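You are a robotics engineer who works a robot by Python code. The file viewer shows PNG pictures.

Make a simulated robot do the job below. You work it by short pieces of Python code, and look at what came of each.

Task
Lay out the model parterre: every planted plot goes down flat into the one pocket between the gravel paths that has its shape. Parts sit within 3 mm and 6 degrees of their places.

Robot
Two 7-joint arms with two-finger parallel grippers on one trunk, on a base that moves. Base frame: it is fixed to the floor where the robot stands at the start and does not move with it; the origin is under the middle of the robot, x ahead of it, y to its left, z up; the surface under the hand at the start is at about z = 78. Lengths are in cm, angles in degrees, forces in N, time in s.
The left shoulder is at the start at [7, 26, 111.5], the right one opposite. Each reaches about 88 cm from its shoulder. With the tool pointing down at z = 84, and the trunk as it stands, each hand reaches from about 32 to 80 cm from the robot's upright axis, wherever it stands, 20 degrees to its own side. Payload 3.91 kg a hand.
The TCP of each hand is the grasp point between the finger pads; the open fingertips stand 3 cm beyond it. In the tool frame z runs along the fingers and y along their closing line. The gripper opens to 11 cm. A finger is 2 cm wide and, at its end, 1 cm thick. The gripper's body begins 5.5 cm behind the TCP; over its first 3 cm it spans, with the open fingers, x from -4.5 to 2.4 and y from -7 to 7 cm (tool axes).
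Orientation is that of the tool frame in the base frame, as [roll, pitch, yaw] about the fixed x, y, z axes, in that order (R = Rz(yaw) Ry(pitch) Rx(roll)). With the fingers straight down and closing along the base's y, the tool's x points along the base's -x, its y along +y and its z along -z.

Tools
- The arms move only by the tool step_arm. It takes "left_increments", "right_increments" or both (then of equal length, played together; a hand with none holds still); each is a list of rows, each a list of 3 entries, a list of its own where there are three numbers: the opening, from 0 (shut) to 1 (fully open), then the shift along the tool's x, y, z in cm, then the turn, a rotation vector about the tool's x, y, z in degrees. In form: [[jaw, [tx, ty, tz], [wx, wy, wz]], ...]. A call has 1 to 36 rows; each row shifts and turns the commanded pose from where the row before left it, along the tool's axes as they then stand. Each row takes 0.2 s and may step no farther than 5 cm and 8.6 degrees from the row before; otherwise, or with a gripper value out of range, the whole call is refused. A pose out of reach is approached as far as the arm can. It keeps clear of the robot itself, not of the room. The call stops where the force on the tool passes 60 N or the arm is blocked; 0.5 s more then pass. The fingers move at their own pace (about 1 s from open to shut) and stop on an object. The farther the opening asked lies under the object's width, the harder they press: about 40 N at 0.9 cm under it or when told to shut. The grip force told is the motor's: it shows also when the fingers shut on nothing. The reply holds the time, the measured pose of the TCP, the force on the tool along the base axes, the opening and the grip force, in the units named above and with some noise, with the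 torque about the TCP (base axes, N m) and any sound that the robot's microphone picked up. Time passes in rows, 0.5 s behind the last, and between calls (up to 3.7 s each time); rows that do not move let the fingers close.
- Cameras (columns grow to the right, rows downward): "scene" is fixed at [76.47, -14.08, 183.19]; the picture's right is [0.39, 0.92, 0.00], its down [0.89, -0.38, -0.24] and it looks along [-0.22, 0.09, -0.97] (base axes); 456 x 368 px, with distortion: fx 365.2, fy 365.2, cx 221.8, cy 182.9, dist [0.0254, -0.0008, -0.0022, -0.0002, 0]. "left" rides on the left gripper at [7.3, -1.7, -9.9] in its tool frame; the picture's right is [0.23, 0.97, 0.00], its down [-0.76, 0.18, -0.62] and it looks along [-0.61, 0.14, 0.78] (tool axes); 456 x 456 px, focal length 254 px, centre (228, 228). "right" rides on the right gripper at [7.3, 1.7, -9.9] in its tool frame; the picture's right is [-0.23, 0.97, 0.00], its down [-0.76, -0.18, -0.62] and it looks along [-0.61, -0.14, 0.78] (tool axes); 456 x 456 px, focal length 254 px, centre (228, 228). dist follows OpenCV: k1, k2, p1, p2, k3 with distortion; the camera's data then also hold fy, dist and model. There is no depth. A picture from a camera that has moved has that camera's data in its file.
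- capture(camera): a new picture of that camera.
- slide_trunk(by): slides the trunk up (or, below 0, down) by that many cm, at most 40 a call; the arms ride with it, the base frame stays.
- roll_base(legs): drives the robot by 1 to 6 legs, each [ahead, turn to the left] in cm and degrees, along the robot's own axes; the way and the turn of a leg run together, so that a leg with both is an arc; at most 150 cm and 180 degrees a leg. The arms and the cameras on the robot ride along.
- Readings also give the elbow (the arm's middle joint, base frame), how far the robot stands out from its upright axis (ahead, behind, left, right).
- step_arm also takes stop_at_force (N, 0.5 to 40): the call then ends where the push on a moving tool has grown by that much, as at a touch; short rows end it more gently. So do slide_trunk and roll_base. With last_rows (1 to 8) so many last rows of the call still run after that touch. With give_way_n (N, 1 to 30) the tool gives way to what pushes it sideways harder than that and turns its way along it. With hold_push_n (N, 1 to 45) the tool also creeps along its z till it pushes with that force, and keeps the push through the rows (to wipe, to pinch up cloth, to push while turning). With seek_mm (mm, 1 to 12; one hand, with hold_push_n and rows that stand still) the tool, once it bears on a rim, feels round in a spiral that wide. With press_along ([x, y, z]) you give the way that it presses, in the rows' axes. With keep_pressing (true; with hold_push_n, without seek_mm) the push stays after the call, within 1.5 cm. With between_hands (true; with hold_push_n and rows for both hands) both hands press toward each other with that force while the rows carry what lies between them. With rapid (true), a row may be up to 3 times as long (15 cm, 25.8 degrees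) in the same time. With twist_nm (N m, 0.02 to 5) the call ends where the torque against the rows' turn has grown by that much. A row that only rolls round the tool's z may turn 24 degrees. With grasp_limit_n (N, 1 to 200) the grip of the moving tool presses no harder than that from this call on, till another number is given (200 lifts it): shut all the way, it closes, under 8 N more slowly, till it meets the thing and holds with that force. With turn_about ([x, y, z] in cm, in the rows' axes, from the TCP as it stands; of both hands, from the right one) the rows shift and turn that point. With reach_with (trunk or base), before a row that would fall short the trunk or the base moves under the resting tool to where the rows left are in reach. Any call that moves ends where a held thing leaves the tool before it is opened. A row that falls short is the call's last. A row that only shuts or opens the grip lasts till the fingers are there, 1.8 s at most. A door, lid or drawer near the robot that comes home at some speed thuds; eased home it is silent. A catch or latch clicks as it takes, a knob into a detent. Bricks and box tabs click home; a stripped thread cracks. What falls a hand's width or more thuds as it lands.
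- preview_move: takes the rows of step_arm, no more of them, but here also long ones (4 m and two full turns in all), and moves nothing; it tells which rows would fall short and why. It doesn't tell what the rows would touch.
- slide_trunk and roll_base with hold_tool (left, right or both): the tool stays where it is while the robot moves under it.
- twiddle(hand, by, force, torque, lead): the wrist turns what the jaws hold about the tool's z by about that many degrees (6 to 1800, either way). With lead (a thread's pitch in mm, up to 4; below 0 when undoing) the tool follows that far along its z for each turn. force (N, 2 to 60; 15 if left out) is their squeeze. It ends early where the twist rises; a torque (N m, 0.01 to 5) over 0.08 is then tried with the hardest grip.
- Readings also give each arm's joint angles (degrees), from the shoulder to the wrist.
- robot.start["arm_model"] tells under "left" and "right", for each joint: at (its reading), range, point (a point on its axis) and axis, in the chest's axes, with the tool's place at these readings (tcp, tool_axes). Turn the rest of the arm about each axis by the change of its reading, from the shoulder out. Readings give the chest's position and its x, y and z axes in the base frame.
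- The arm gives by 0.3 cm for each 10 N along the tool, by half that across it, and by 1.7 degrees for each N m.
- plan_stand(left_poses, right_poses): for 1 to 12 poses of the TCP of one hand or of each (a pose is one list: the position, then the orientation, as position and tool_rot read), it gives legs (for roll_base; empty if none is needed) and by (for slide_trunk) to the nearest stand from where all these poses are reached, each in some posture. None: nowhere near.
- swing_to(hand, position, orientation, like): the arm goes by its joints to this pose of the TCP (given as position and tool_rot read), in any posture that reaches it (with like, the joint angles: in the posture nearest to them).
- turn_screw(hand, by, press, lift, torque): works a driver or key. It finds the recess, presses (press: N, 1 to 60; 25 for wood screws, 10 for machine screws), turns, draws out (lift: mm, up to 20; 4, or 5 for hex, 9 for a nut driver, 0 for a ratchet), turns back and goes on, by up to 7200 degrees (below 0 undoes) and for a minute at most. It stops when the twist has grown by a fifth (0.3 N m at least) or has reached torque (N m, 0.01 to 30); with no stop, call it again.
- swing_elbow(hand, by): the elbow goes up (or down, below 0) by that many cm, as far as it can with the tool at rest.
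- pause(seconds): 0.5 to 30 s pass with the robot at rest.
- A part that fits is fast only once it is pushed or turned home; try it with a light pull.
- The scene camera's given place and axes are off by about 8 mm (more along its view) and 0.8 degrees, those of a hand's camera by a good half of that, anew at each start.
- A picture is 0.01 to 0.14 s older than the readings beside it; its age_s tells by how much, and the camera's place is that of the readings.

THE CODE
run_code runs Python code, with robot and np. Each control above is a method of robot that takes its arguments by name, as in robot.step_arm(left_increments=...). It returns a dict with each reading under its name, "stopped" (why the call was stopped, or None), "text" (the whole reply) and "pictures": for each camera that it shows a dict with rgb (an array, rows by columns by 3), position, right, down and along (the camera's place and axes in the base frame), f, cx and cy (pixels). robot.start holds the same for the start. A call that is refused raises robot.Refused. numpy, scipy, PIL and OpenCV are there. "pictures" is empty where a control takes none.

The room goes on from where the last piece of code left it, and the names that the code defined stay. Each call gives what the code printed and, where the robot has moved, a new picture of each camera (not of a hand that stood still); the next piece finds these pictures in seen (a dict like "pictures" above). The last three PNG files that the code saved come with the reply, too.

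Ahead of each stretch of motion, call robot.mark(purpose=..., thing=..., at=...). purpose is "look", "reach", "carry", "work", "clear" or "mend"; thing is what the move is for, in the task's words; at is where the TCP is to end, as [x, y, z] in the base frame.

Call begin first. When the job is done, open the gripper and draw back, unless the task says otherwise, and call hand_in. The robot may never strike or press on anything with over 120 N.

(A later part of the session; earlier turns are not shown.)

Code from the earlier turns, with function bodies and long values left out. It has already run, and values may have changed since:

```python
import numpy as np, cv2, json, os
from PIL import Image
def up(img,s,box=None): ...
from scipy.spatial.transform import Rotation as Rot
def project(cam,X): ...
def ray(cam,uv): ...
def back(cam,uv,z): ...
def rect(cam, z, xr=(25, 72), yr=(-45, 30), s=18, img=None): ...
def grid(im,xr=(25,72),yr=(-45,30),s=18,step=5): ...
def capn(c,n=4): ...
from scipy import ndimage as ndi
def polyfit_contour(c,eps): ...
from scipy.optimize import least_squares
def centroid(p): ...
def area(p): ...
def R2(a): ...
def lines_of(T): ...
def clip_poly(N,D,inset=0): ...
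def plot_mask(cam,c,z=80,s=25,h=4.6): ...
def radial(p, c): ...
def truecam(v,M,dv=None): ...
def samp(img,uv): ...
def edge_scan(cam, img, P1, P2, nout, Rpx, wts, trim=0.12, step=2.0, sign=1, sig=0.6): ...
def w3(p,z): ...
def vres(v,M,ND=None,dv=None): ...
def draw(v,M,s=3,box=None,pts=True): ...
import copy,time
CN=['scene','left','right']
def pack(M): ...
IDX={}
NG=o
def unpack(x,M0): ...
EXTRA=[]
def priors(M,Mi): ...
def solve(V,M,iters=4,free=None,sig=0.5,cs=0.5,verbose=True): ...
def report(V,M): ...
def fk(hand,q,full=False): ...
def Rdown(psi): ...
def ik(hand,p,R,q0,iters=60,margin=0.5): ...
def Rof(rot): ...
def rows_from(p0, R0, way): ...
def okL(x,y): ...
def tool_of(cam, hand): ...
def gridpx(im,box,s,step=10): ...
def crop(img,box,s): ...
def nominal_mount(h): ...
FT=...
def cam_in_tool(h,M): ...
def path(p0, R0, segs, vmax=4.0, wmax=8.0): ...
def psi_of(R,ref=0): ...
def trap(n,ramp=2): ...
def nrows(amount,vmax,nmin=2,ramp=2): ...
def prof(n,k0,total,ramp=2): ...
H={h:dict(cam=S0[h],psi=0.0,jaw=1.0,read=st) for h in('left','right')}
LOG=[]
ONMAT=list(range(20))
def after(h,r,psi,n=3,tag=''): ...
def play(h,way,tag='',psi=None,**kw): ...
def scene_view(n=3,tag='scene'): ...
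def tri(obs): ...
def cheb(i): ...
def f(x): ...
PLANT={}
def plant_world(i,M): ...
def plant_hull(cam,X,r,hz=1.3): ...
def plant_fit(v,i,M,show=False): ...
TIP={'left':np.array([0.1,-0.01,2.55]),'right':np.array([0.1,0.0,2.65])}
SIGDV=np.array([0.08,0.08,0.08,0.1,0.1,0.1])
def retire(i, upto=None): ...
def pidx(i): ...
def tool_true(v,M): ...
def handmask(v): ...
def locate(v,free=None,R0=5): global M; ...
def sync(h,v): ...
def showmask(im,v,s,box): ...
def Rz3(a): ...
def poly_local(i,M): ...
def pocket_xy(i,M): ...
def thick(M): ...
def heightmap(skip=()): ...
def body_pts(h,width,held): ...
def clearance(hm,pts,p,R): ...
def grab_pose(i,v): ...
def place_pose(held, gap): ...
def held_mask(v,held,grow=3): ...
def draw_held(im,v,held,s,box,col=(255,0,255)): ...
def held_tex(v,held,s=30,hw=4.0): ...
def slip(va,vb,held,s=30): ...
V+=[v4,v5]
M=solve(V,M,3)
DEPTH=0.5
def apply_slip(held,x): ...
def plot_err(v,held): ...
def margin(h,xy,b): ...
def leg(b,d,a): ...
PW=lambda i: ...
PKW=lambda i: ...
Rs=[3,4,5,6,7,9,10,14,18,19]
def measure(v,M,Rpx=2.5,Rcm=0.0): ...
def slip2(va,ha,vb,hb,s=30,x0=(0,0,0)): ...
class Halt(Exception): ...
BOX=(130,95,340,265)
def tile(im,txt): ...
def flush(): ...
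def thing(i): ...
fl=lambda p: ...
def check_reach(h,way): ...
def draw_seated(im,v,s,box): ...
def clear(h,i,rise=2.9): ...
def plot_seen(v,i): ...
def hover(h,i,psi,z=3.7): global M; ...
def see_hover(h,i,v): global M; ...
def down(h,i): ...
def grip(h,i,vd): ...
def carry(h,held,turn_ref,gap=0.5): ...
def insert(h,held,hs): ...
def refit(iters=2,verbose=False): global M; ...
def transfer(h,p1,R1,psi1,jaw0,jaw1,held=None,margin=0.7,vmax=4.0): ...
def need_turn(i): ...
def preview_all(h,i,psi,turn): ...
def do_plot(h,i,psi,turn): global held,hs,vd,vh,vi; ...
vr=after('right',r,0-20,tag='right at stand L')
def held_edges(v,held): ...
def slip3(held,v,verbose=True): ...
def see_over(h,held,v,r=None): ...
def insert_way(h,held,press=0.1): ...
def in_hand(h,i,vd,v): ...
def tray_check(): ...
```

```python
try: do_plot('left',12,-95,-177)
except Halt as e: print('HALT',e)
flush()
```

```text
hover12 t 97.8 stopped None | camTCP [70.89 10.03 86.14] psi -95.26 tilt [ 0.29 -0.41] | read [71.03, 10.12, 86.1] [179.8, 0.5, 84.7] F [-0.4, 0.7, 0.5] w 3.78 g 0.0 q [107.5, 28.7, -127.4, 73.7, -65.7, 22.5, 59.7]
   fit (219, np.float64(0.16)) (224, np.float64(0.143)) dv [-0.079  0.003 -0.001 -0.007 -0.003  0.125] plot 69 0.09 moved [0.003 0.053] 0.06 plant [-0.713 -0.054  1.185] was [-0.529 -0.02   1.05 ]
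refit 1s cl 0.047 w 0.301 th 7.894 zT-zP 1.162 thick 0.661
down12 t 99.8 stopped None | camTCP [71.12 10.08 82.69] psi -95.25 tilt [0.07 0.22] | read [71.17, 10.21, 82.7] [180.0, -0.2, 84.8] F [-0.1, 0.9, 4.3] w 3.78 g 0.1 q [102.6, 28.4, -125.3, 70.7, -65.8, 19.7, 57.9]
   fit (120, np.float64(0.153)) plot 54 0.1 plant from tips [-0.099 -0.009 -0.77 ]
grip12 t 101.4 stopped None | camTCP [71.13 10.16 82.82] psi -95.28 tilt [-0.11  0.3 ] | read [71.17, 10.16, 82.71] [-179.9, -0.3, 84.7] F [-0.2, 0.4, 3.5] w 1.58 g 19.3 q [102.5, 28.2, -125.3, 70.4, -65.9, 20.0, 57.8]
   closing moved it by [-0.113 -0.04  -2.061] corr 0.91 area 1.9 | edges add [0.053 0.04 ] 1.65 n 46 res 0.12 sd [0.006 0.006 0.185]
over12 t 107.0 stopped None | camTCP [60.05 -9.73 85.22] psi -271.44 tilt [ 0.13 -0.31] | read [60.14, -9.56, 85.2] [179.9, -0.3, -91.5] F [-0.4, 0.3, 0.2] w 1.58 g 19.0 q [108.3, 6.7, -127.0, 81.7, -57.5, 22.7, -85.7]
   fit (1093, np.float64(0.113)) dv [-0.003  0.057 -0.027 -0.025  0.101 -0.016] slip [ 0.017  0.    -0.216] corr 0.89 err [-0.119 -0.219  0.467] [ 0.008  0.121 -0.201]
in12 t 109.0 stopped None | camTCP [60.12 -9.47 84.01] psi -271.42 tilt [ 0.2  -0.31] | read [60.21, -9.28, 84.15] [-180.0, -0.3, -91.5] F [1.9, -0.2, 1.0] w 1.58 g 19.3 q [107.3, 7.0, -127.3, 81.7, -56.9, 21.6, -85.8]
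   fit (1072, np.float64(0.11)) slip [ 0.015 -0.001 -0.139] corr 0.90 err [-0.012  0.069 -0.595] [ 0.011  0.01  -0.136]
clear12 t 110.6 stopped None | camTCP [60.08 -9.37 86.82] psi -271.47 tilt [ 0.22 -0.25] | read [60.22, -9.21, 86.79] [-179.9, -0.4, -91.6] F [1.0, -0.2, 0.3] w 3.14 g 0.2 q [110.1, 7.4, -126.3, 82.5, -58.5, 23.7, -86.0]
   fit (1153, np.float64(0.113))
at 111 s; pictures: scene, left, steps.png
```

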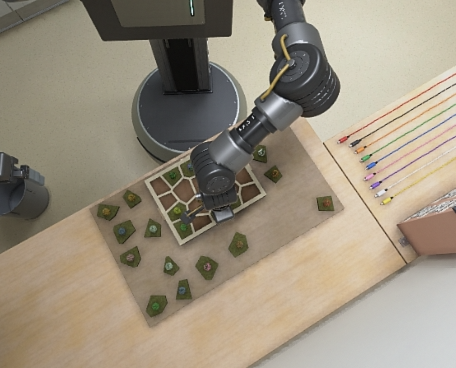

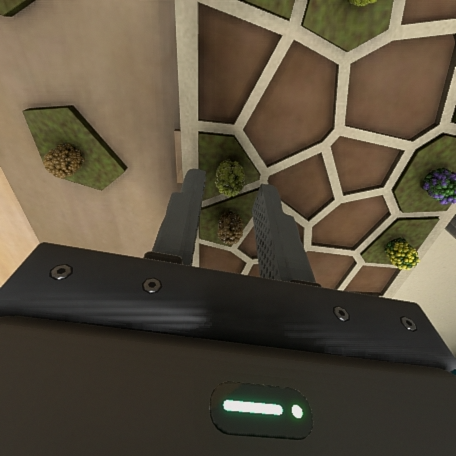

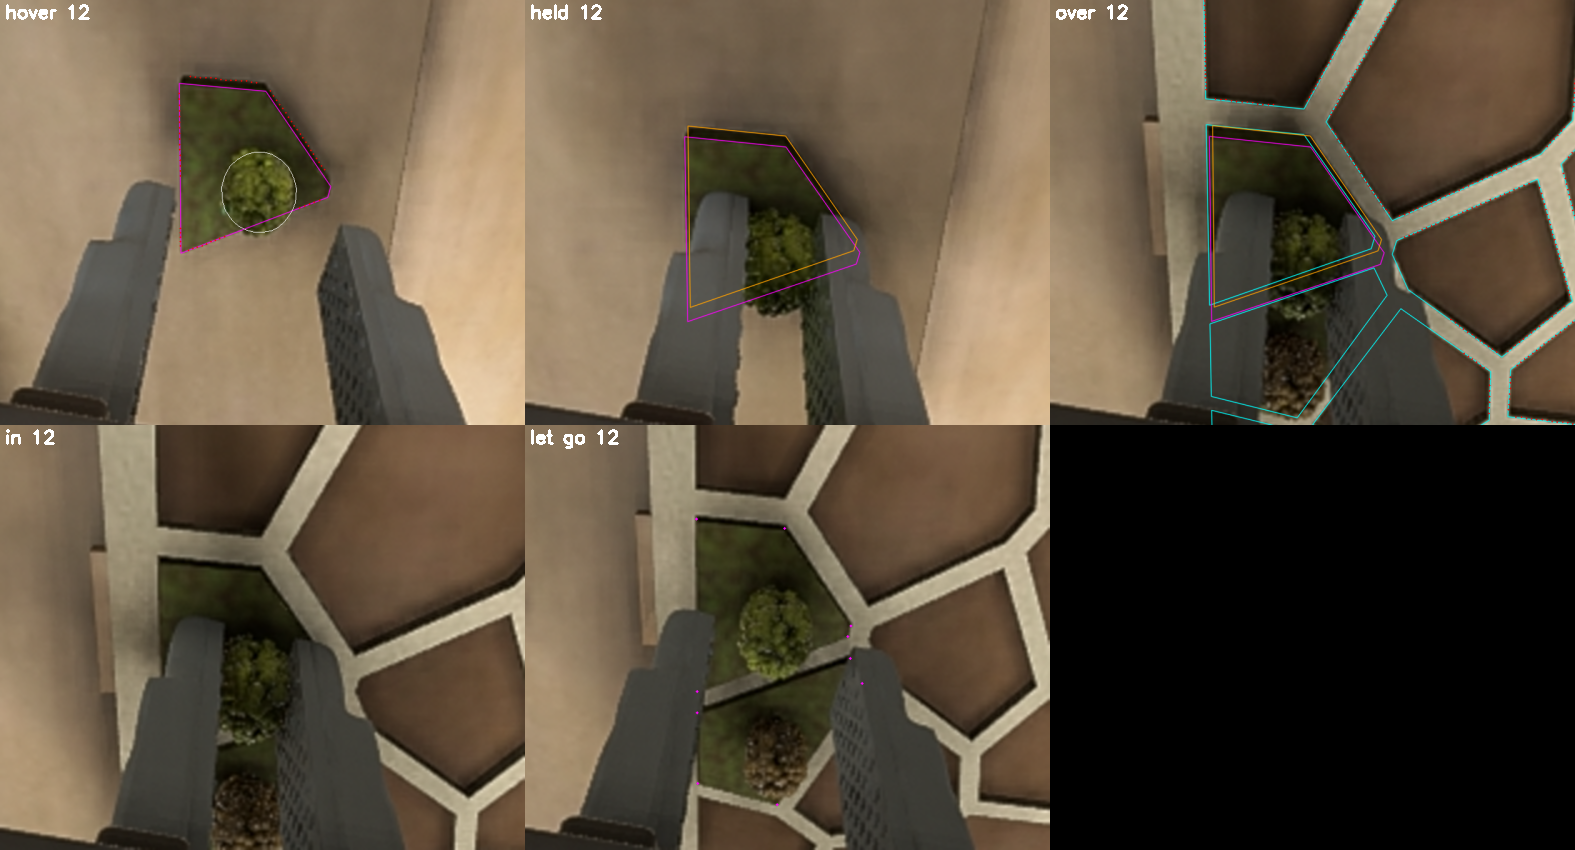

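```python
def rel_align(va,vb,i):
    # pose of view vb from view va, by the mat's and table's texture
    ca=truecam(va,M); hp=lambda v:(lambda g:cv2.GaussianBlur(g,(0,0),0.9)-cv2.GaussianBlur(g,(0,0),4))(np.log(v['cam']['rgb'].astype(np.float32).mean(-1)+15))
    A,B=hp(va),hp(vb); yy,xx=np.mgrid[:456,:456]; uv=np.stack([xx,yy],-1).astype(float)
    m=~ndi.binary_dilation(handmask(va)|handmask(vb),iterations=12); m[:8]=m[:,:8]=m[:,-8:]=False; m[280:]=False
    W=back(ca,uv,M['zM']+0.2); L=(W[...,:2]-M['c'])@R2(M['th'])
    m&=(L[...,0]>-11.5)&(L[...,1]<35)&(np.linalg.norm(W[...,:2]-M['plot'][i,:2],axis=-1)>4.6)&(np.linalg.norm(W-ca['position'],axis=-1)<35)
    g=np.hypot(*np.gradient(A)); g[~m]=0; k=np.argsort(-g.ravel())[:5000]; k=k[g.ravel()[k]>0]; X=W.reshape(-1,3)[k]; a=A.ravel()[k]
    cb=truecam(vb,M,np.zeros(6)); d0=np.r_[ca['position']-cb['position'],np.degrees(Rot.from_matrix(ca['R']@cb['R'].T).as_rotvec())]
    sg=np.array([.08,.08,.05,.25,.25,.15])
    def f(d):
        u=project(truecam(vb,M,d),X); return np.r_[(ndi.map_coordinates(B,[u[:,1],u[:,0]],order=1,mode='nearest')-a)/0.01*0.3,(d-d0)/sg*0.3]
    r=least_squares(f,d0,loss='soft_l1',f_scale=0.4,x_scale=sg,jac='3-point')
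    return r.x,r.x-d0,np.sqrt(np.diag(np.linalg.inv(r.jac.T@r.jac)))
T_={u['tag']:u for u in LOG}
for i in(2,8,11,13,16,12):
    d,mv,sd=rel_align(T_['down%d'%i],T_['grip%d'%i],i); print(i,'moved',mv,'vs fit',d-T_['grip%d'%i]['dv'],'sd',sd)
```

```text
2 moved [-0.049 -0.004  0.05   0.038 -0.04  -0.04 ] vs fit [-0.001  0.003  0.003 -0.013  0.004 -0.012] sd [0.003 0.002 0.001 0.008 0.01  0.002]
8 moved [ 0.018  0.004  0.019 -0.014 -0.028 -0.002] vs fit [ 0.006  0.005 -0.005 -0.027  0.009 -0.018] sd [0.003 0.004 0.002 0.015 0.013 0.004]
11 moved [ 0.012  0.086  0.023 -0.308 -0.05   0.048] vs fit [-0.019 -0.189 -0.021  0.139 -0.147 -0.394] sd [0.007 0.004 0.004 0.017 0.027 0.005]
13 moved [-0.012  0.029  0.016 -0.105  0.098  0.003] vs fit [ 0.016  0.015  0.002 -0.045  0.052  0.018] sd [0.003 0.004 0.001 0.013 0.01  0.004]
16 moved [-0.025 -0.104  0.016  0.191 -0.104  0.015] vs fit [-0.031  0.027 -0.008 -0.077 -0.06  -0.014] sd [0.006 0.006 0.006 0.026 0.017 0.005]
12 moved [ 0.059 -0.093  0.02   0.173  0.256 -0.03 ] vs fit [-0.071 -0.185 -0.127  0.062 -0.037 -0.299] sd [0.013 0.011 0.007 0.046 0.046 0.012]
at 111 s; pictures: none, as the robot has not moved
```

```python
def solve(V,M,iters=4,free=None,sig=0.5,cs=0.5,verbose=True):
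    Mi=copy.deepcopy(M); x=pack(M)
    fi=np.arange(NG) if free is None else np.unique(np.concatenate([IDX[k] if isinstance(k,str) else np.array(k) for k in free]))
    nf=len(fi); P0=IDX['plot'][0]; P1=IDX['plot'][-1]
    own={c:set(IDX['cam'+c])|set(IDX['bias'+c]) for c in CN}
    for it in range(iters):
        M=unpack(x,M); n=nf+6*len(V); Hs=np.zeros((n,n)); g=np.zeros(n); ND=lines_of(M); eps=1e-5
        Ms=[];NDs=[]
        for k in fi:
            xx=x.copy(); xx[k]+=eps; m=unpack(xx,M); Ms.append(m); NDs.append(lines_of(m) if k<43 else ND)
        r0=priors(M,Mi); J=np.stack([(priors(m,Mi)-r0)/eps for m in Ms],1); Hs[:nf,:nf]+=J.T@J; g[:nf]+=J.T@r0
        for a,v in enumerate(V):
            sl=np.arange(nf+6*a,nf+6*a+6); sd=v.get('sigdv',SIGDV)
            Hs[sl,sl]+=1/sd**2; g[sl]+=(v['dv']-v.get('dv0',0))/sd**2
            if len(v['m'])==0: continue
            r0=vres(v,M,ND); cols=[];ids=[]; pls=set(v['m'][v['m'][:,0]>0,1].astype(int))
            for q,k in enumerate(fi):
                if P0<=k<=P1 and (k-P0)//3 not in pls: continue
                if any(k in own[c] for c in CN if c!=v['name']): continue
                cols.append((vres(v,Ms[q],NDs[q])-r0)/eps); ids.append(q)
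            for k in range(6):
                d=v['dv'].copy(); d[k]+=eps; cols.append((vres(v,M,ND,d)-r0)/eps); ids.append(sl[k])
            J=np.stack(cols,1); w=1/(1+(r0/cs)**2)/sig**2*v.get('wt',1); ids=np.array(ids)
            Hs[np.ix_(ids,ids)]+=J.T@(J*w[:,None]); g[ids]+=J.T@(w*r0)
        dx=-np.linalg.solve(Hs+1e-6*np.eye(n),g); x[fi]+=dx[:nf]
        for a,v in enumerate(V): v['dv']=v['dv']+dx[nf+6*a:nf+6*a+6]
    M=unpack(x,M); C=np.linalg.inv(Hs+1e-6*np.eye(n)); sd=np.zeros(NG); sd[fi]=np.sqrt(np.diag(C)[:nf]); M['sd']=sd
    if verbose: report(V,M)
    return M
def locate(v,free=None,R0=5):
    global M
    for R_,cs in[(R0,1.5),(2.5,0.7),(2,0.4)]:
        measure(v,M,R_); M=solve([v],M,2,free=free if free else [[IDX['biasscene'][0]]],cs=cs,sig=0.25,verbose=False) if free else M
        if not free: solve([v],M,2,free=[[IDX['biasscene'][0]]],cs=cs,sig=0.25,verbose=False)
    r=vres(v,M); return len(r),round(float(1.48*np.median(np.abs(r))),3)
GZ=0.65
def down(h,i):
    pa,Ra=H[h]['p'],H[h]['R']; R=Rdown(H[h]['psi']); p1=np.r_[PW(i),M['zP']+GZ]-R@TIP[h]
    way=[(0.34,np.r_[p1[:2],pa[2]+a*(p1-pa)[2]],R) for a in trap(5,1.2)]
    v,r=play(h,way,'down%d'%i,stop_at_force=6); f0=locate(v); sync(h,v); n,e=plot_seen(v,i)
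    pl=H[h]['R'].T@(plant_world(i,M)-H[h]['p'])-TIP[h]; print('   fit',f0,'plot',n,e,'plant from tips',pl)
    if r['stopped'] or n<15 or e>0.4 or np.abs(pl[:2]).max()>0.35:
        tile(draw(v,M,4,BOX),'down %d'%i); raise Halt('descent')
    V.append(v); return v
def grip(h,i,vd):
    r=robot.step_arm(**{h+'_increments':[[0,[0,0,0],[0,0,0]]]},grasp_limit_n=20); H[h]['jaw']=0
    v=after(h,r,H[h]['psi'],tag='grip%d'%i); ONMAT.remove(i); v['onmat']=list(ONMAT)
    if not 1.0<v['width']<2.4: tile(draw(v,M,4,BOX),'grip'); raise Halt('grip width')
    d,mv,sd=rel_align(vd,v,i); v['dv']=d.copy(); v['dv0']=d.copy(); v['sigdv']=np.array([.01,.01,.006,.03,.03,.02]); print('   hand moved',mv)
    held=in_hand(h,i,vd,v); sync(h,v); return held
after.__defaults__=(4,'')
try: do_plot('left',17,-215,82)
except Halt as e: print('HALT',e)
flush()
```

```text
hover17 t 112.9 stopped None | camTCP [56.65  9.81 86.12] psi -215.01 tilt [-0.07 -0.3 ] | read [56.63, 9.82, 86.07] [179.6, -0.1, -34.9] F [0.4, -0.6, -0.2] w 3.79 g 0.1 q [111.3, 37.8, -121.8, 112.6, -66.5, 8.6, -33.0]
   fit (734, 0.1) (730, 0.091) dv [-0.038 -0.124 -0.062  0.117  0.042  0.075] plot 81 0.1 moved [-0.018  0.025] 0.03 plant [-0.032  0.48   1.195] was [-0.053  0.371  1.05 ]
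refit 2s cl 0.046 w 0.300 th 7.873 zT-zP 1.158 thick 0.664
down17 t 114.7 stopped None | camTCP [56.87  9.81 82.97] psi -214.99 tilt [0.13 0.31] | read [56.91, 9.86, 82.86] [-179.7, 0.1, -35.0] F [0.1, -0.3, 0.5] w 3.79 g 0.0 q [108.4, 36.7, -124.0, 111.0, -63.9, 5.8, -33.7]
   fit (532, 0.087) plot 53 0.17 plant from tips [-0.091 -0.003 -0.623]
grip17 t 116.2 stopped None | camTCP [56.82  9.81 82.85] psi -215.02 tilt [-0.04  0.15] | read [56.88, 9.87, 82.81] [-179.7, 0.1, -35.0] F [-0.3, 0.9, 0.3] w 1.53 g 19.3 q [108.3, 36.8, -124.0, 111.0, -63.9, 5.7, -33.8]
   hand moved [-0.016  0.007 -0.081  0.012  0.047 -0.019]
   closing moved it by [-0.016  0.048 -1.446] corr 0.90 area 1.4 | edges add [-0.028 -0.007] 1.07 n 57 res 0.05 sd [0.004 0.003 0.107]
over17 t 119.7 stopped None | camTCP [ 52.42 -20.97  85.33] psi -132.49 tilt [-0.2 -0.1] | read [52.47, -21.15, 85.25] [-179.8, 0.2, 47.5] F [0.3, -0.2, -0.2] w 1.53 g 19.2 q [103.5, -8.0, -115.2, 71.3, -68.1, 21.4, 58.0]
   fit (942, 0.12) dv [ 0.049 -0.094  0.005  0.039  0.092  0.004] slip [0.019 0.005 0.985] corr 0.95 err [0.089 0.168 0.665] [-0.133  0.124  0.845]
in17 t 121.5 stopped None | camTCP [ 52.37 -21.35  84.18] psi -132.95 tilt [-0.03 -0.04] | read [52.4, -21.27, 84.19] [-180.0, 0.0, 47.0] F [0.8, -0.5, 3.2] w 1.53 g 19.0 q [102.3, -8.4, -115.7, 70.7, -67.5, 20.5, 57.6]
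   fit (951, 0.118) slip [ 0.029 -0.007  1.229] corr 0.95 err [-0.003 -0.039 -0.43 ] [-0.153 -0.047  0.584]
clear17 t 123.5 stopped None | camTCP [ 52.21 -21.3   87.07] psi -133.01 tilt [-0.21 -0.07] | read [52.4, -21.18, 87.0] [-179.9, 0.1, 47.0] F [-0.5, 1.3, 0.4] w 3.13 g 0.0 q [105.0, -8.2, -114.1, 71.2, -69.5, 22.6, 57.3]
   fit (951, 0.123)
at 124 s; pictures: scene, left, steps.png
```

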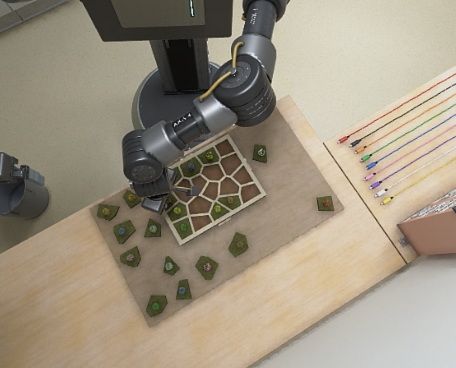

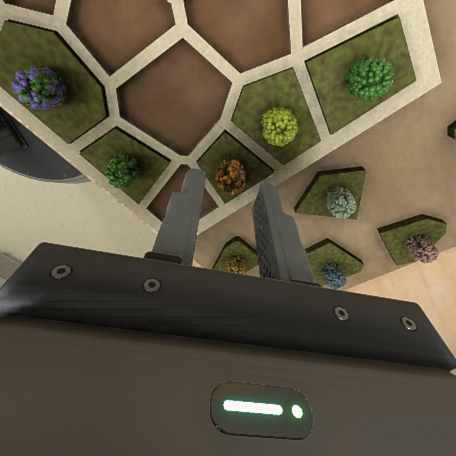

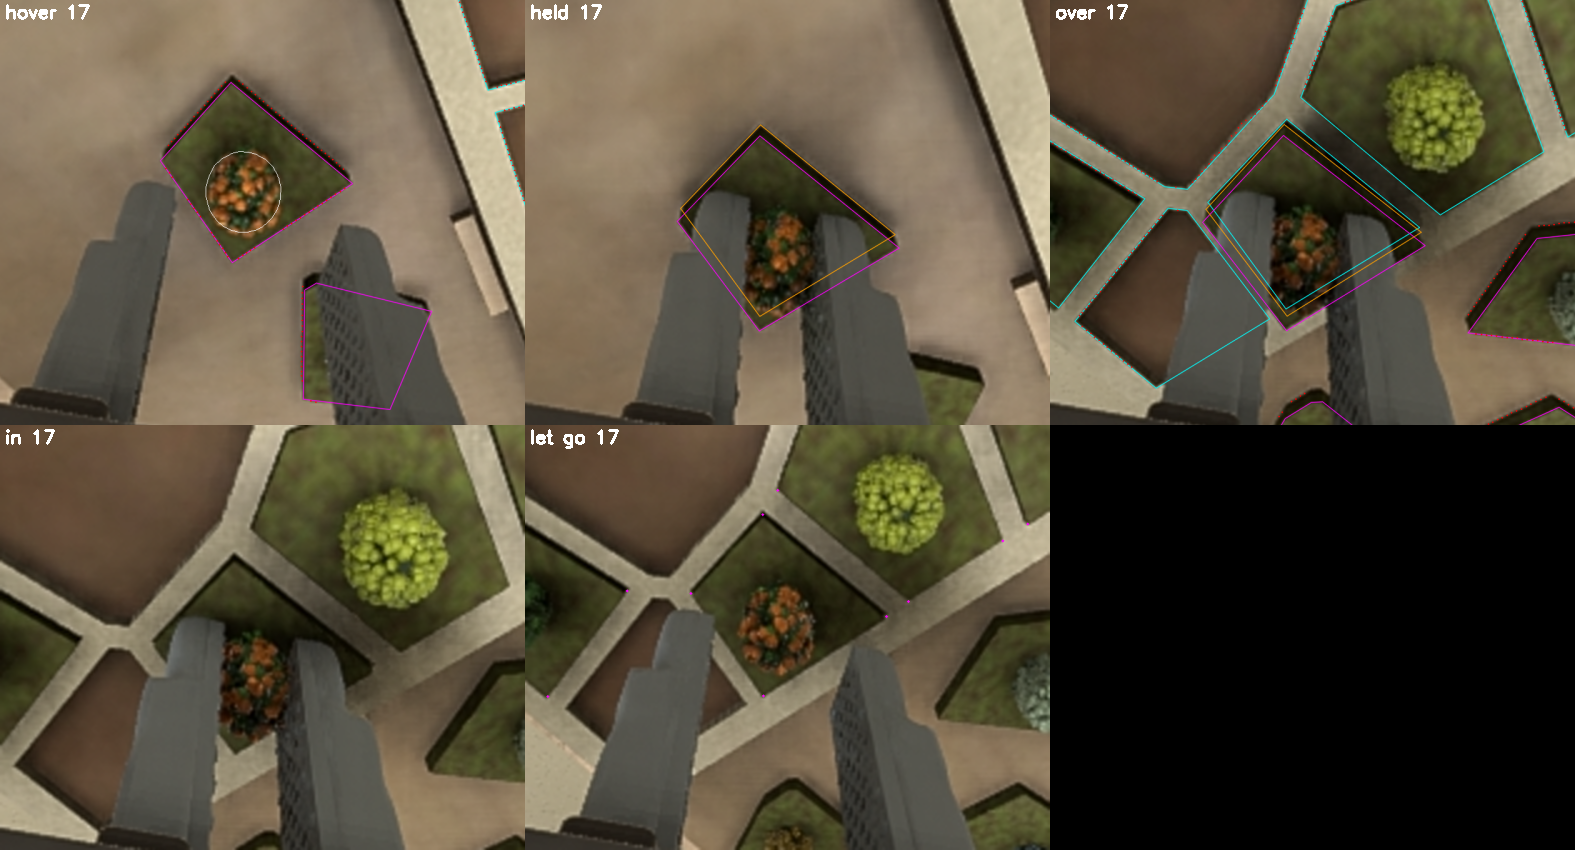

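```python
def patch_centre(va,ha,vb,hb):
    A,ma,X,Y=held_tex(va,ha); B,mb,_,_=held_tex(vb,hb); m=ma&mb; return np.array([X[m].mean(),Y[m].mean()])
def slip3(held,v,verbose=True):
    x,cc,ar=slip2(held['view'],held,v,held); pc=PLANT[held['i']][:2]; g=patch_centre(held['view'],held,v,held)-pc
    if abs(x[2])>2.5 or np.abs(x[:2]).max()>0.1: return x,cc,ar
    E0=held_edges(held['view'],held); E=held_edges(v,held); k=np.radians(1)
    rows=[np.array([[1,0,-g[1]*k],[0,1,g[0]*k]])/0.012]; ys=[rows[0]@x]
    st_=0.4*max(1,4/max(ar,0.3))**1.3; rows+=[np.array([[0,0,1/st_],[0,0,1/0.3],[1/0.05,0,0],[0,1/0.05,0]])]; ys+=[np.array([x[2]/st_,0,0,0])]
    A0=np.vstack(rows); y0=np.concatenate(ys); d=np.linalg.lstsq(A0,y0,rcond=None)[0]
    if len(E)>=8 and len(E0)>=8:
        b=np.median(E0[:,4]); J=np.c_[E[:,2:4],k*(-(E[:,1]-pc[1])*E[:,2]+(E[:,0]-pc[0])*E[:,3])]; y=E[:,4]-b
        for it in range(4):
            w=1/(1+((y-J@d)/0.025)**2)/0.022**2; d=np.linalg.solve(A0.T@A0+J.T@(J*w[:,None]),A0.T@y0+J.T@(w*y))
    print('   texture',x,'area %.1f'%ar,'edges',len(E0),len(E),'->',d)
    return d,cc,ar
def in_hand(h,i,vd,v):
    x,cc,ar=slip2(vd,grab_pose(i,vd),v,grab_pose(i,v))
    M2=copy.deepcopy(M); q=M['plot'][i]; pc=PLANT[i][:2]
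    q1=np.r_[q[:2]+R2(q[2])@(pc+x[:2]-R2(np.radians(x[2]))@pc),q[2]+np.radians(x[2])]; M2['plot'][i]=q1
    g=patch_centre(vd,grab_pose(i,vd),v,grab_pose(i,v)); g1=q1[:2]+R2(q1[2])@g
    u={k:v[k] for k in v if k not in('m','rays')}; u['onmat']=v['onmat']+[i]; sg=np.array([0.015,0.015,np.radians(0.4*max(1,4/max(ar,.3))**1.3)])*(1 if cc>0.9 else 2 if cc>0.75 else 15)
    EXTRA.append(lambda m:np.r_[m['plot'][i,:2]+R2(m['plot'][i,2])@g-g1,m['plot'][i,2]-q1[2]]/sg)
    try:
        for R_ in(3,2): measure(u,M2,R_); M2=solve([u],M2,2,free=[pidx(i)],cs=0.4,sig=0.25,verbose=False)
    finally: EXTRA.pop()
    q2=M2['plot'][i]; k=(u['m'][:,0]>0)&(u['m'][:,1]==i)
    print('   closing moved it by',q2[:2]-q[:2],round(np.degrees(q2[2]-q[2]),2),'texture',x,'corr %.2f area %.1f'%(cc,ar),'n',k.sum(),'res %.2f'%np.median(np.abs(vres(u,M2)[k])),'sd',M2['sd'][pidx(i)]*[1,1,57.3])
    p,R=tool_true(u,M2); held=dict(i=i,R=R.T@Rz3(q2[2]),t=R.T@(np.r_[q2[:2],M['zP']]-p),view=v)
    tile(draw_held(up(v['cam']['rgb'],4,BOX),v,held,4,np.array(BOX)),'held %d'%i); return held
def insert(h,held,hs):
    i=held['i']; way,p1=insert_way(h,hs)
    v,r=play(h,way,'in%d'%i,stop_at_force=6); v['hm']=handmask(v)|held_mask(v,hs,4); f0=locate(v); sync(h,v)
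    x,cc,ar=slip3(held,v); h2=apply_slip(held,x); e=plot_err(v,h2)
    print('   fit',f0,'corr %.2f'%cc,'err',*e)
    tile(up(v['cam']['rgb'],4,BOX),'in %d'%i)
    if e[0][2]>-0.36 or np.abs(e[0][:2]).max()>0.1 or cc<0.65 or np.abs(x[:2]).max()>0.08: raise Halt('not seated')
    return v
try: do_plot('left',15,-155,39)
except Halt as e: print('HALT',e)
flush()
```

```text
hover15 t 125.9 stopped None | camTCP [49.6   8.84 85.99] psi -155.04 tilt [ 0.32 -0.08] | read [49.73, 8.88, 86.07] [179.8, -0.2, 25.0] F [0.3, -0.4, 0.2] w 3.73 g 0.1 q [110.3, 37.1, -117.3, 127.6, -68.7, 3.8, 42.4]
   fit (645, 0.073) (644, 0.074) dv [ 0.045 -0.017  0.036  0.019  0.136 -0.022] plot 79 0.1 moved [ 0.004 -0.007] -0.05 plant [0.289 0.591 1.25 ] was [0.203 0.598 1.05 ]
refit 3s cl 0.046 w 0.301 th 7.858 zT-zP 1.157 thick 0.664
down15 t 127.6 stopped None | camTCP [49.49  8.72 83.04] psi -155.12 tilt [-0.27  0.23] | read [49.72, 8.66, 83.0] [-179.6, 0.1, 25.0] F [0.4, 0.2, 0.5] w 3.73 g 0.1 q [107.0, 35.9, -119.5, 125.7, -66.6, 0.5, 41.3]
   fit (458, 0.07) plot 56 0.07 plant from tips [-0.03  -0.028 -0.589]
grip15 t 129.2 stopped None | camTCP [49.56  8.76 82.91] psi -155.07 tilt [-0.32  0.21] | read [49.69, 8.69, 82.95] [-179.6, 0.2, 24.9] F [0.4, -0.4, 0.2] w 1.57 g 18.9 q [106.9, 36.0, -119.6, 125.8, -66.6, 0.4, 41.3]
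   hand moved [-0.013  0.028 -0.069  0.003  0.085 -0.032]
   closing moved it by [-0.053 -0.05 ] -0.06 texture [ 0.032 -0.048  1.849] corr 0.83 area 2.3 n 46 res 0.08 sd [0.006 0.005 0.117]
over15 t 132.4 stopped None | camTCP [ 47.76 -21.85  85.44] psi -116.43 tilt [-0.41 -0.15] | read [47.77, -21.79, 85.21] [-179.7, 0.4, 63.6] F [0.5, -0.2, -0.5] w 1.57 g 19.2 q [103.6, -8.7, -111.4, 79.1, -68.9, 17.9, 82.3]
   texture [ 0.014 -0.009  0.199] area 2.2 edges 5 16 -> [ 0.01  -0.005  0.011]
   fit (708, 0.098) dv [-0.055  0.005 -0.094 -0.037  0.114  0.   ] slip [ 0.01  -0.005  0.011] corr 0.94 err [-0.014 -0.168  0.634] [-0.171  0.176 -0.177]
in15 t 134.2 stopped None | camTCP [ 47.63 -21.73  84.36] psi -116.22 tilt [-0.16 -0.27] | read [47.77, -21.53, 84.26] [-180.0, 0.2, 63.8] F [2.7, -0.9, 5.2] w 1.57 g 19.7 q [102.5, -8.5, -111.8, 79.7, -68.5, 16.3, 82.8]
   texture [ 0.021 -0.027  0.556] area 2.2 edges 5 7 -> [ 0.012 -0.016  0.041]
   fit (660, 0.1) corr 0.93 err [-0.039  0.019 -0.416] [-0.3   -0.14   0.064]
clear15 t 136.4 stopped None | camTCP [ 47.67 -21.69  86.96] psi -116.28 tilt [-0.09 -0.2 ] | read [47.83, -21.5, 86.95] [-180.0, 0.1, 63.8] F [1.4, 0.1, -0.1] w 3.16 g 0.0 q [105.1, -8.1, -109.9, 80.3, -70.4, 18.5, 82.9]
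   fit (762, 0.108)
at 136 s; pictures: scene, left, steps.png
```

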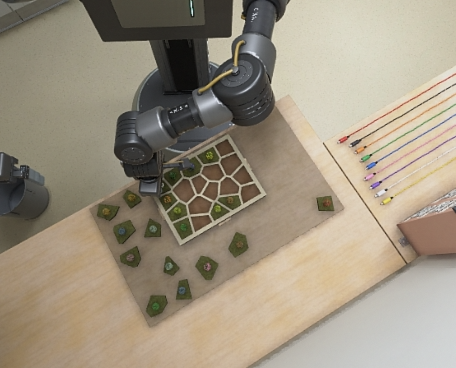

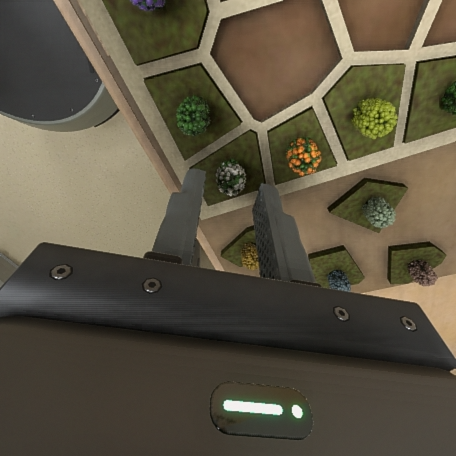

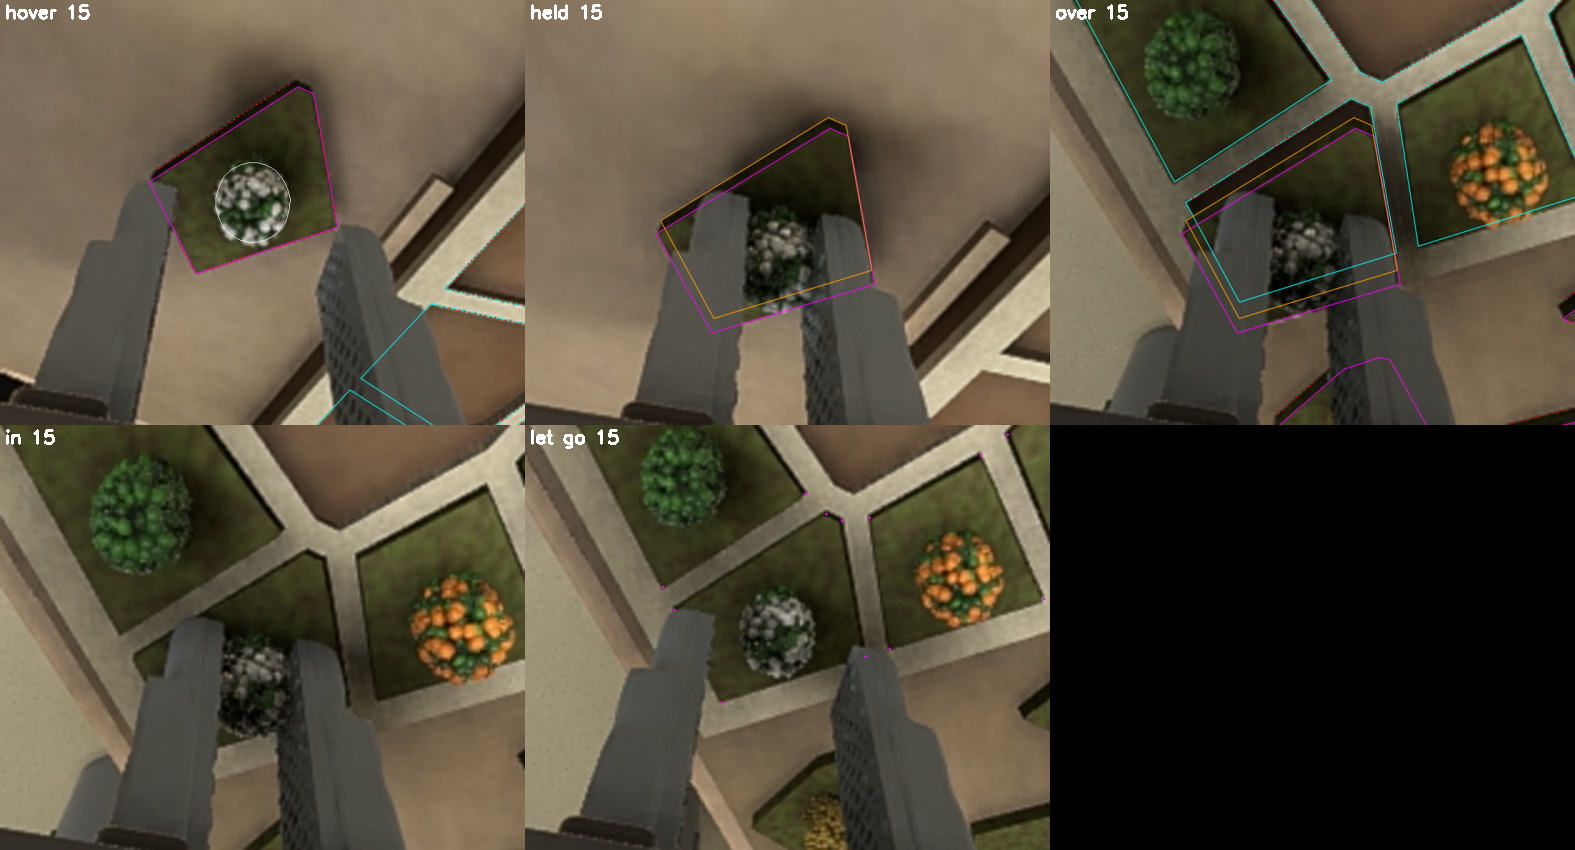

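```python
try: do_plot('left',0,-190,23.5)
except Halt as e: print('HALT',e)
flush()
```

```text
hover0 t 139.6 stopped None | camTCP [70.2  19.51 86.19] psi -190.00 tilt [0.07 0.35] | read [70.25, 19.43, 86.22] [-179.7, 0.0, -10.0] F [-0.1, 0.4, -0.2] w 3.77 g 0.3 q [111.3, 39.9, -130.6, 79.9, -66.6, 20.3, -41.5]
   fit (154, 0.123) (154, 0.106) dv [-0.055 -0.066  0.123  0.041  0.076 -0.027] plot 85 0.07 moved [-0.04  0.05] 0.02 plant [ 0.536 -0.187  1.135] was [ 0.353 -0.425  1.05 ]
refit 3s cl 0.047 w 0.301 th 7.878 zT-zP 1.157 thick 0.665
down0 t 141.4 stopped None | camTCP [70.4  19.43 82.72] psi -189.99 tilt [-0.1  -0.06] | read [70.29, 19.54, 82.67] [179.8, 0.1, -10.1] F [0.2, -0.1, 0.2] w 3.77 g 0.2 q [106.0, 40.4, -128.0, 78.0, -65.4, 17.6, -42.6]
   fit (69, 0.145) plot 57 0.1 plant from tips [ 0.041 -0.099 -0.804]
grip0 t 143.2 stopped None | camTCP [70.39 19.46 82.76] psi -189.98 tilt [-0.11 -0.06] | read [70.28, 19.57, 82.72] [179.8, 0.2, -10.1] F [-0.3, 0.1, 0.0] w 1.59 g 18.9 q [106.0, 40.4, -127.9, 77.9, -65.5, 17.6, -42.7]
   hand moved [ 0.169 -0.467  0.299  1.342  0.332 -0.369]
   closing moved it by [-0.118 -0.152] -0.34 texture [ 0.002 -0.122 -0.077] corr 0.50 area 1.9 n 50 res 0.12 sd [0.01  0.013 0.131]
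over0 t 146.4 stopped None | camTCP [44.63 -0.6  85.48] psi -165.89 tilt [-0.65 -0.71] | read [44.6, -0.46, 85.31] [179.4, 0.8, 14.2] F [0.4, 0.1, 0.2] w 1.59 g 19.8 q [104.9, 21.9, -109.0, 126.4, -70.2, 3.5, 46.9]
   texture [ 0.001  0.008 -0.34 ] area 1.8 edges 1 3 -> [ 0.003  0.002 -0.021]
   fit (757, 0.1) dv [-0.047  0.039 -0.004 -0.042 -0.037 -0.063] slip [ 0.003  0.002 -0.021] corr 0.88 err [ 0.079 -0.041  0.547] [-1.586 -0.354  0.709]
in0 t 148.4 stopped None | camTCP [44.56 -0.52 84.34] psi -166.55 tilt [-0.69  0.51] | read [44.53, -0.55, 84.27] [-179.4, 0.6, 13.4] F [-0.1, 0.9, 0.1] w 1.59 g 19.2 q [103.6, 20.7, -109.8, 125.4, -70.6, 2.8, 46.3]
   texture [-0.001  0.004 -0.167] area 1.8 edges 1 8 -> [ 0.    0.   -0.01]
   fit (721, 0.106) corr 0.88 err [-0.068  0.02  -0.54 ] [-0.331 -0.316  0.01 ]
clear0 t 150.3 stopped None | camTCP [44.44 -0.64 87.2 ] psi -166.58 tilt [-0.73  0.61] | read [44.45, -0.49, 87.2] [-179.4, 0.6, 13.4] F [-0.6, 0.1, -0.9] w 3.16 g 0.1 q [109.4, 20.7, -110.8, 126.7, -68.4, 7.4, 47.4]
   fit (819, 0.096)
at 150 s; pictures: scene, left, steps.png
```

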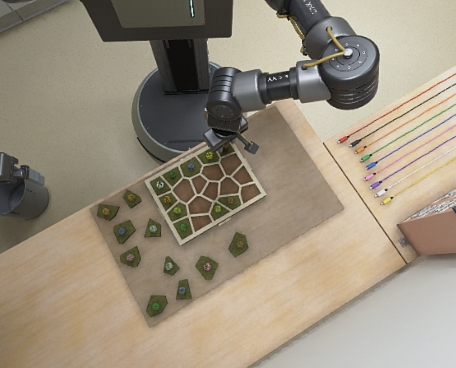

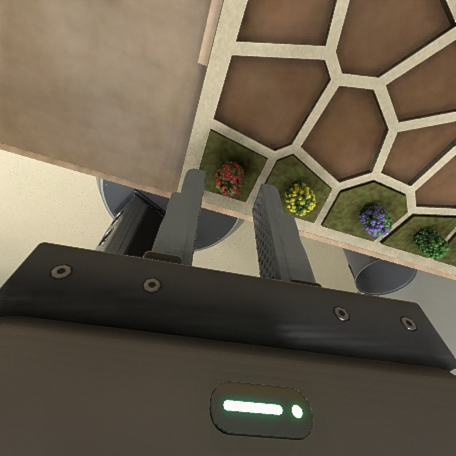

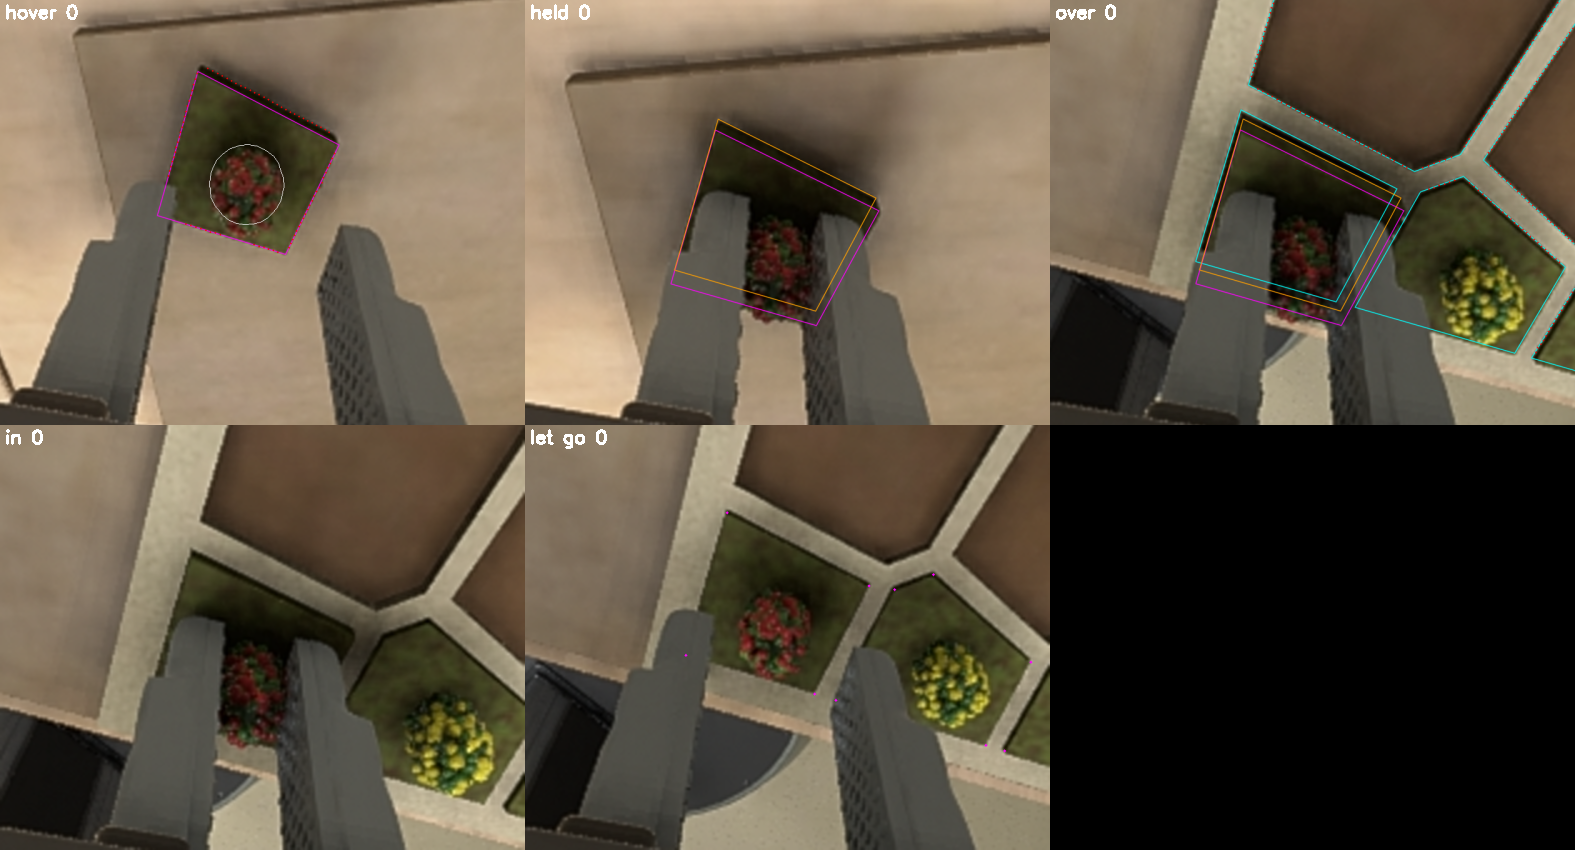

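```python
c=truecam(vr,M)
Image.fromarray(crop(vr['cam']['rgb'],(100,0,400,220),4)).save('a.png')
def trayf(P): return (np.array(P)[...,:2]-M['c'])@R2(M['th'])
print('floor line',trayf(back(c,np.array([[143.,168],[220,86],[290,8]]),0)))
print('table edge',trayf(back(c,np.array([[135.,203],[270,82],[350,5]]),M['zM'])))
b=(1.0,-0.3,-20.1)
for d,a in[(8,22),(7,22),(7,24)]:
    bb=leg(b,d,a); print(d,a,np.round(bb,1),trayf(bb[:2]),min([margin('right',PW(i),bb) for i in Rs]+[margin('right',PKW(i),bb) for i in Rs]),[(i,round(margin('right',PW(i),bb),1)) for i in Rs])
c=truecam(V[3],M); P_=back(c,np.array([[165.,75],[160,125],[120,165],[75,167],[150,10]]),18); print(P_,np.linalg.norm(P_[:,:2],axis=1))
```

```text
floor line [[  -7.819 -100.515]
 [  -8.998  -46.803]
 [ -10.548  -11.713]]
table edge [[-13.498 -61.378]
 [-12.983 -31.112]
 [-13.236 -19.399]]
8 22 [ 8.9 -1.6  1.9] [-42.461  14.683] 2.4646430598804243 [(3, 11.0), (4, 2.5), (5, 12.6), (6, 2.5), (7, 16.2), (9, 6.2), (10, 4.5), (14, 4.0), (18, 6.5), (19, 11.1)]
7 22 [ 7.9 -1.4  1.9] [-43.412  14.973] 1.5211188225230259 [(3, 12.0), (4, 1.5), (5, 13.6), (6, 3.5), (7, 15.2), (9, 5.4), (10, 5.5), (14, 3.0), (18, 5.5), (19, 10.1)]
7 24 [ 7.9 -1.3  3.9] [-43.385  15.091] 2.1770159161243074 [(3, 11.0), (4, 2.2), (5, 12.9), (6, 2.6), (7, 16.0), (9, 6.4), (10, 4.4), (14, 3.8), (18, 6.5), (19, 11.0)]
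[[ 25.093   5.368  18.   ]
 [ 24.653  -8.485  18.   ]
 [ 12.225 -25.005  18.   ]
 [ -2.876 -29.335  18.   ]
 [ 20.442  18.33   18.   ]] [25.661 26.073 27.833 29.475 27.456]
at 150 s; pictures: a.png
```

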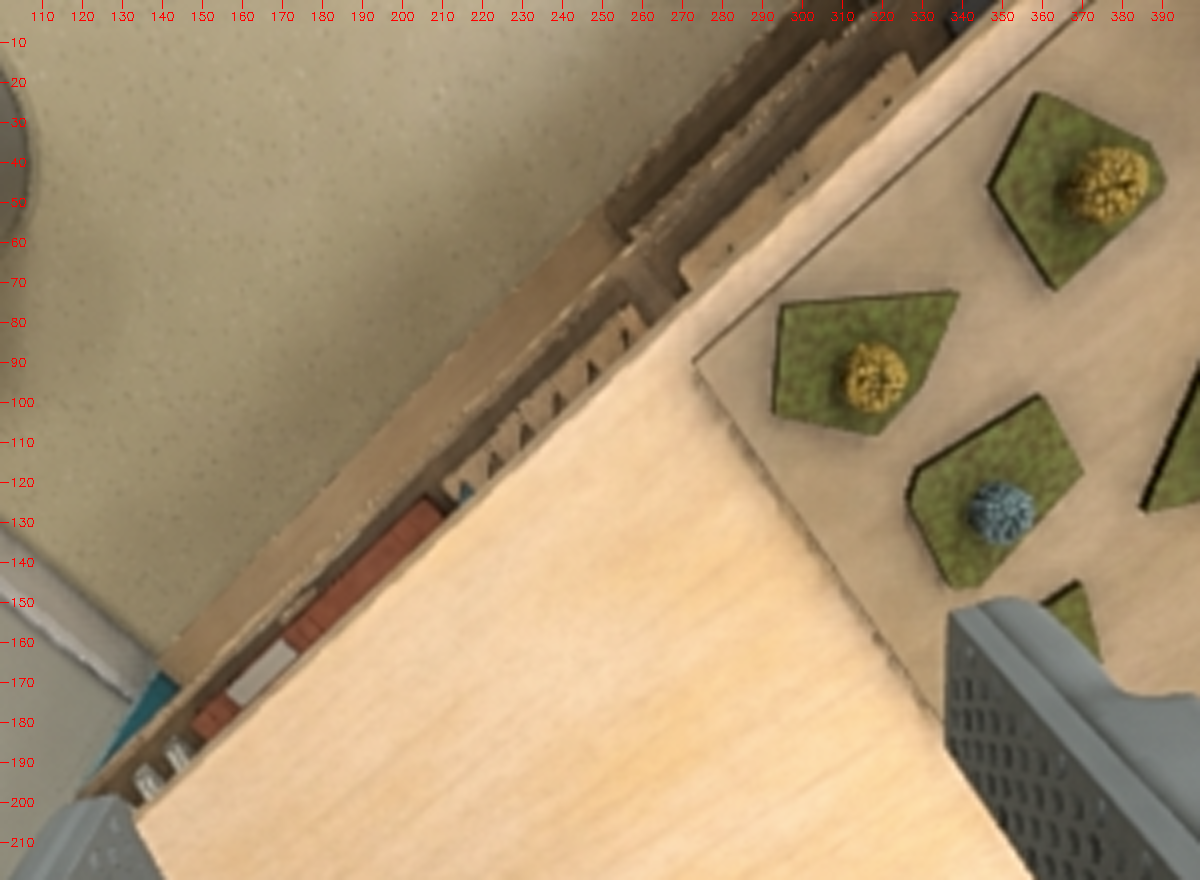

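```python
h='left'; pa=H[h]['p'].copy(); pb=np.array([55.5,14.5,100.]); n=8; s=prof(7,1,8); sz=prof(7,0,8)
way=[(0.29+0.3*min(1,2*a),np.r_[(pa+a*(pb-pa))[:2],pa[2]+z*(pb[2]-pa[2])],Rdown(H[h]['psi'])) for a,z in zip(s,sz)]
check_reach(h,way)
robot.mark(purpose='clear',thing=thing(0),at=fl(pb))
vpark,r=play(h,way,'park'); print(locate(vpark)); V.append(vpark)
robot.mark(purpose='reach',thing=thing(7),at=fl(np.r_[PW(7),83.1]))
r=robot.roll_base(legs=[[7.0,24.0]]); print(r['text'])
vr2=after('right',r,4,tag='right at stand R'); print(locate(vr2,None,7),vr2['dv']); V.append(vr2)
vl2=after('left',r,H['left']['psi']+24,tag='left at stand R'); print(locate(vl2,None,7),vl2['dv'])
vs=scene_view(); vs['wt']=0.5; measure(vs,M,2); V.append(vs)
refit(3,True); sync('right',vr2); tray_check()
for hh in('left','right'):
    c=cam_in_tool(hh,M)
    def f(x): return np.concatenate([project(c,np.array([x[0]+s[0]*x[3],x[1]+s[1]*5.5,x[2]]))-np.array(u) for u,s in FT[hh]])
    print(hh,least_squares(f,[0,0,3,1]).x,c['position'])
Image.fromarray(showmask(draw(vr2,M,3,(0,0,456,380)),vr2,3,(0,0,456,380))).save('a.png')
```

```text
park t 152.3 stopped None | camTCP [55.63 14.32 99.87] psi -166.69 tilt [ 0.16 -0.03] | read [55.57, 14.58, 99.95] [179.9, -0.1, 13.3] F [0.5, 0.3, 0.2] w 6.48 g 0.0 q [132.4, 43.3, -122.3, 116.5, -75.7, 25.9, 11.2]
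(576, 0.093)
time_s: 154.6
left_position: [51.81, 34.41, 99.81]
left_tool_rot: [180.0, -0.2, 37.1]
left_wrist_force: [0.0, -0.4, 0.0]
left_torque: [-0.01, -0.02, 0.03]
left_width: 6.48
left_grasp_force: 0.0
left_joint angles: [132.4, 43.3, -122.2, 116.7, -75.7, 25.7, 11.4]
left_elbow: [34.36, 50.97, 129.86]
right_position: [65.17, -28.31, 109.64]
right_tool_rot: [-180.0, -0.1, -176.1]
right_wrist_force: [0.7, -0.6, 0.1]
right_torque: [0.04, 0.02, 0.0]
right_width: 10.98
right_grasp_force: 0.0
right_joint angles: [135.2, 27.6, -125.8, 84.0, -84.1, 39.8, 135.8]
right_elbow: [43.27, -40.37, 134.43]
trunk travel left (down, up): [-62.1, 31.9]
robot x, y, heading: [7.79, -1.07, 4.1]
stands out: [60.6, 28.4, 57.9, 49.7]
chest position: [7.85, -1.22, 111.13]
chest axes: [[0.9977, 0.068, 0.0001], [-0.068, 0.9977, 0.0004], [0.0, -0.0004, 1.0]]
right at stand R t 154.6 stopped None | camTCP [ 65.16 -28.33 109.61] psi 3.84 tilt [-0.06  0.01] | read [65.17, -28.31, 109.64] [-180.0, -0.1, -176.1] F [0.7, -0.6, 0.1] w 10.98 g 0.0 q [135.2, 27.6, -125.8, 84.0, -84.1, 39.8, 135.8]
(587, 0.154) [-0.177  0.053  0.077 -0.032 -0.074 -0.018]
left at stand R t 154.6 stopped None | camTCP [51.78 34.38 99.89] psi -142.66 tilt [0.18 0.24] | read [51.81, 34.41, 99.81] [180.0, -0.2, 37.1] F [0.0, -0.4, 0.0] w 6.48 g 0.0 q [132.4, 43.3, -122.2, 116.7, -75.7, 25.7, 11.4]
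(162, 0.08) [-0.012 -0.123  0.015 -0.072  0.031 -0.102]
a 9.493±[0.007] b 12.893±[0.009] w 0.301±[0.001] c [ 52.921 -10.286]±[0.016 0.016] zT 80.894±[0.276] zP 79.737±[0.276] zM 79.073±[0.276] cl 0.046±[0.002] th 7.865981422326247
scene [-0.974 -0.592  1.057 -0.924  0.097 -0.196] ± [0.175 0.247 0.272 0.131 0.094 0.044] bias [-0.079  0.096]
left [-0.039  0.19  -0.638  0.219 -0.143 -0.262] ± [0.013 0.172 0.215 0.017 0.029 0.034] bias [-0.227  0.031]
right [-0.101 -0.264  0.641  0.023 -0.261  0.26 ] ± [0.061 0.178 0.22  0.078 0.073 0.073] bias [-0.233  0.033]
left clear17 951 mad 0.106 dv [ 0.082 -0.004 -0.07   0.07   0.021  0.028]
left hover15 644 mad 0.077 dv [ 0.028 -0.01   0.048  0.033  0.086 -0.007]
left down15 458 mad 0.069 dv [ 0.072 -0.052 -0.067  0.02  -0.058  0.083]
left over15 708 mad 0.093 dv [-0.057 -0.004 -0.097 -0.022  0.083  0.013]
left clear15 762 mad 0.104 dv [-0.027  0.051  0.039  0.01   0.12   0.051]
left hover0 154 mad 0.133 dv [-0.036 -0.106  0.095 -0.027  0.033 -0.128]
left down0 69 mad 0.163 dv [-0.063  0.032  0.021 -0.042  0.047 -0.045]
left over0 757 mad 0.094 dv [-0.041  0.028 -0.006 -0.019 -0.025 -0.058]
left clear0 819 mad 0.088 dv [ 0.036  0.072  0.037 -0.024 -0.011 -0.04 ]
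left park 576 mad 0.093 dv [-0.036  0.033  0.016  0.013  0.083 -0.074]
right right at stand R 587 mad 0.151 dv [-0.091  0.02   0.044  0.002 -0.015 -0.007]
scene scene 329 mad 0.070 dv [-0.  0. -0.  0.  0. -0.]
tray shift [-0.009  0.004] turn 0.012 215
  plots {3: (0, 9), 4: (24, 0.06), 5: (1, 0.21), 6: (1, 0.29), 7: (0, 9), 9: (25, 0.11), 10: (0, 9), 14: (22, 0.09), 18: (24, 0.08), 19: (18, 0.09)}
left [ 0.098 -0.022  2.633  0.931] [  7.534  -1.795 -10.518]
right [0.267 0.04  2.667 0.958] [ 7.136  1.558 -9.234]
at 155 s; pictures: scene, right, left, a.png
```

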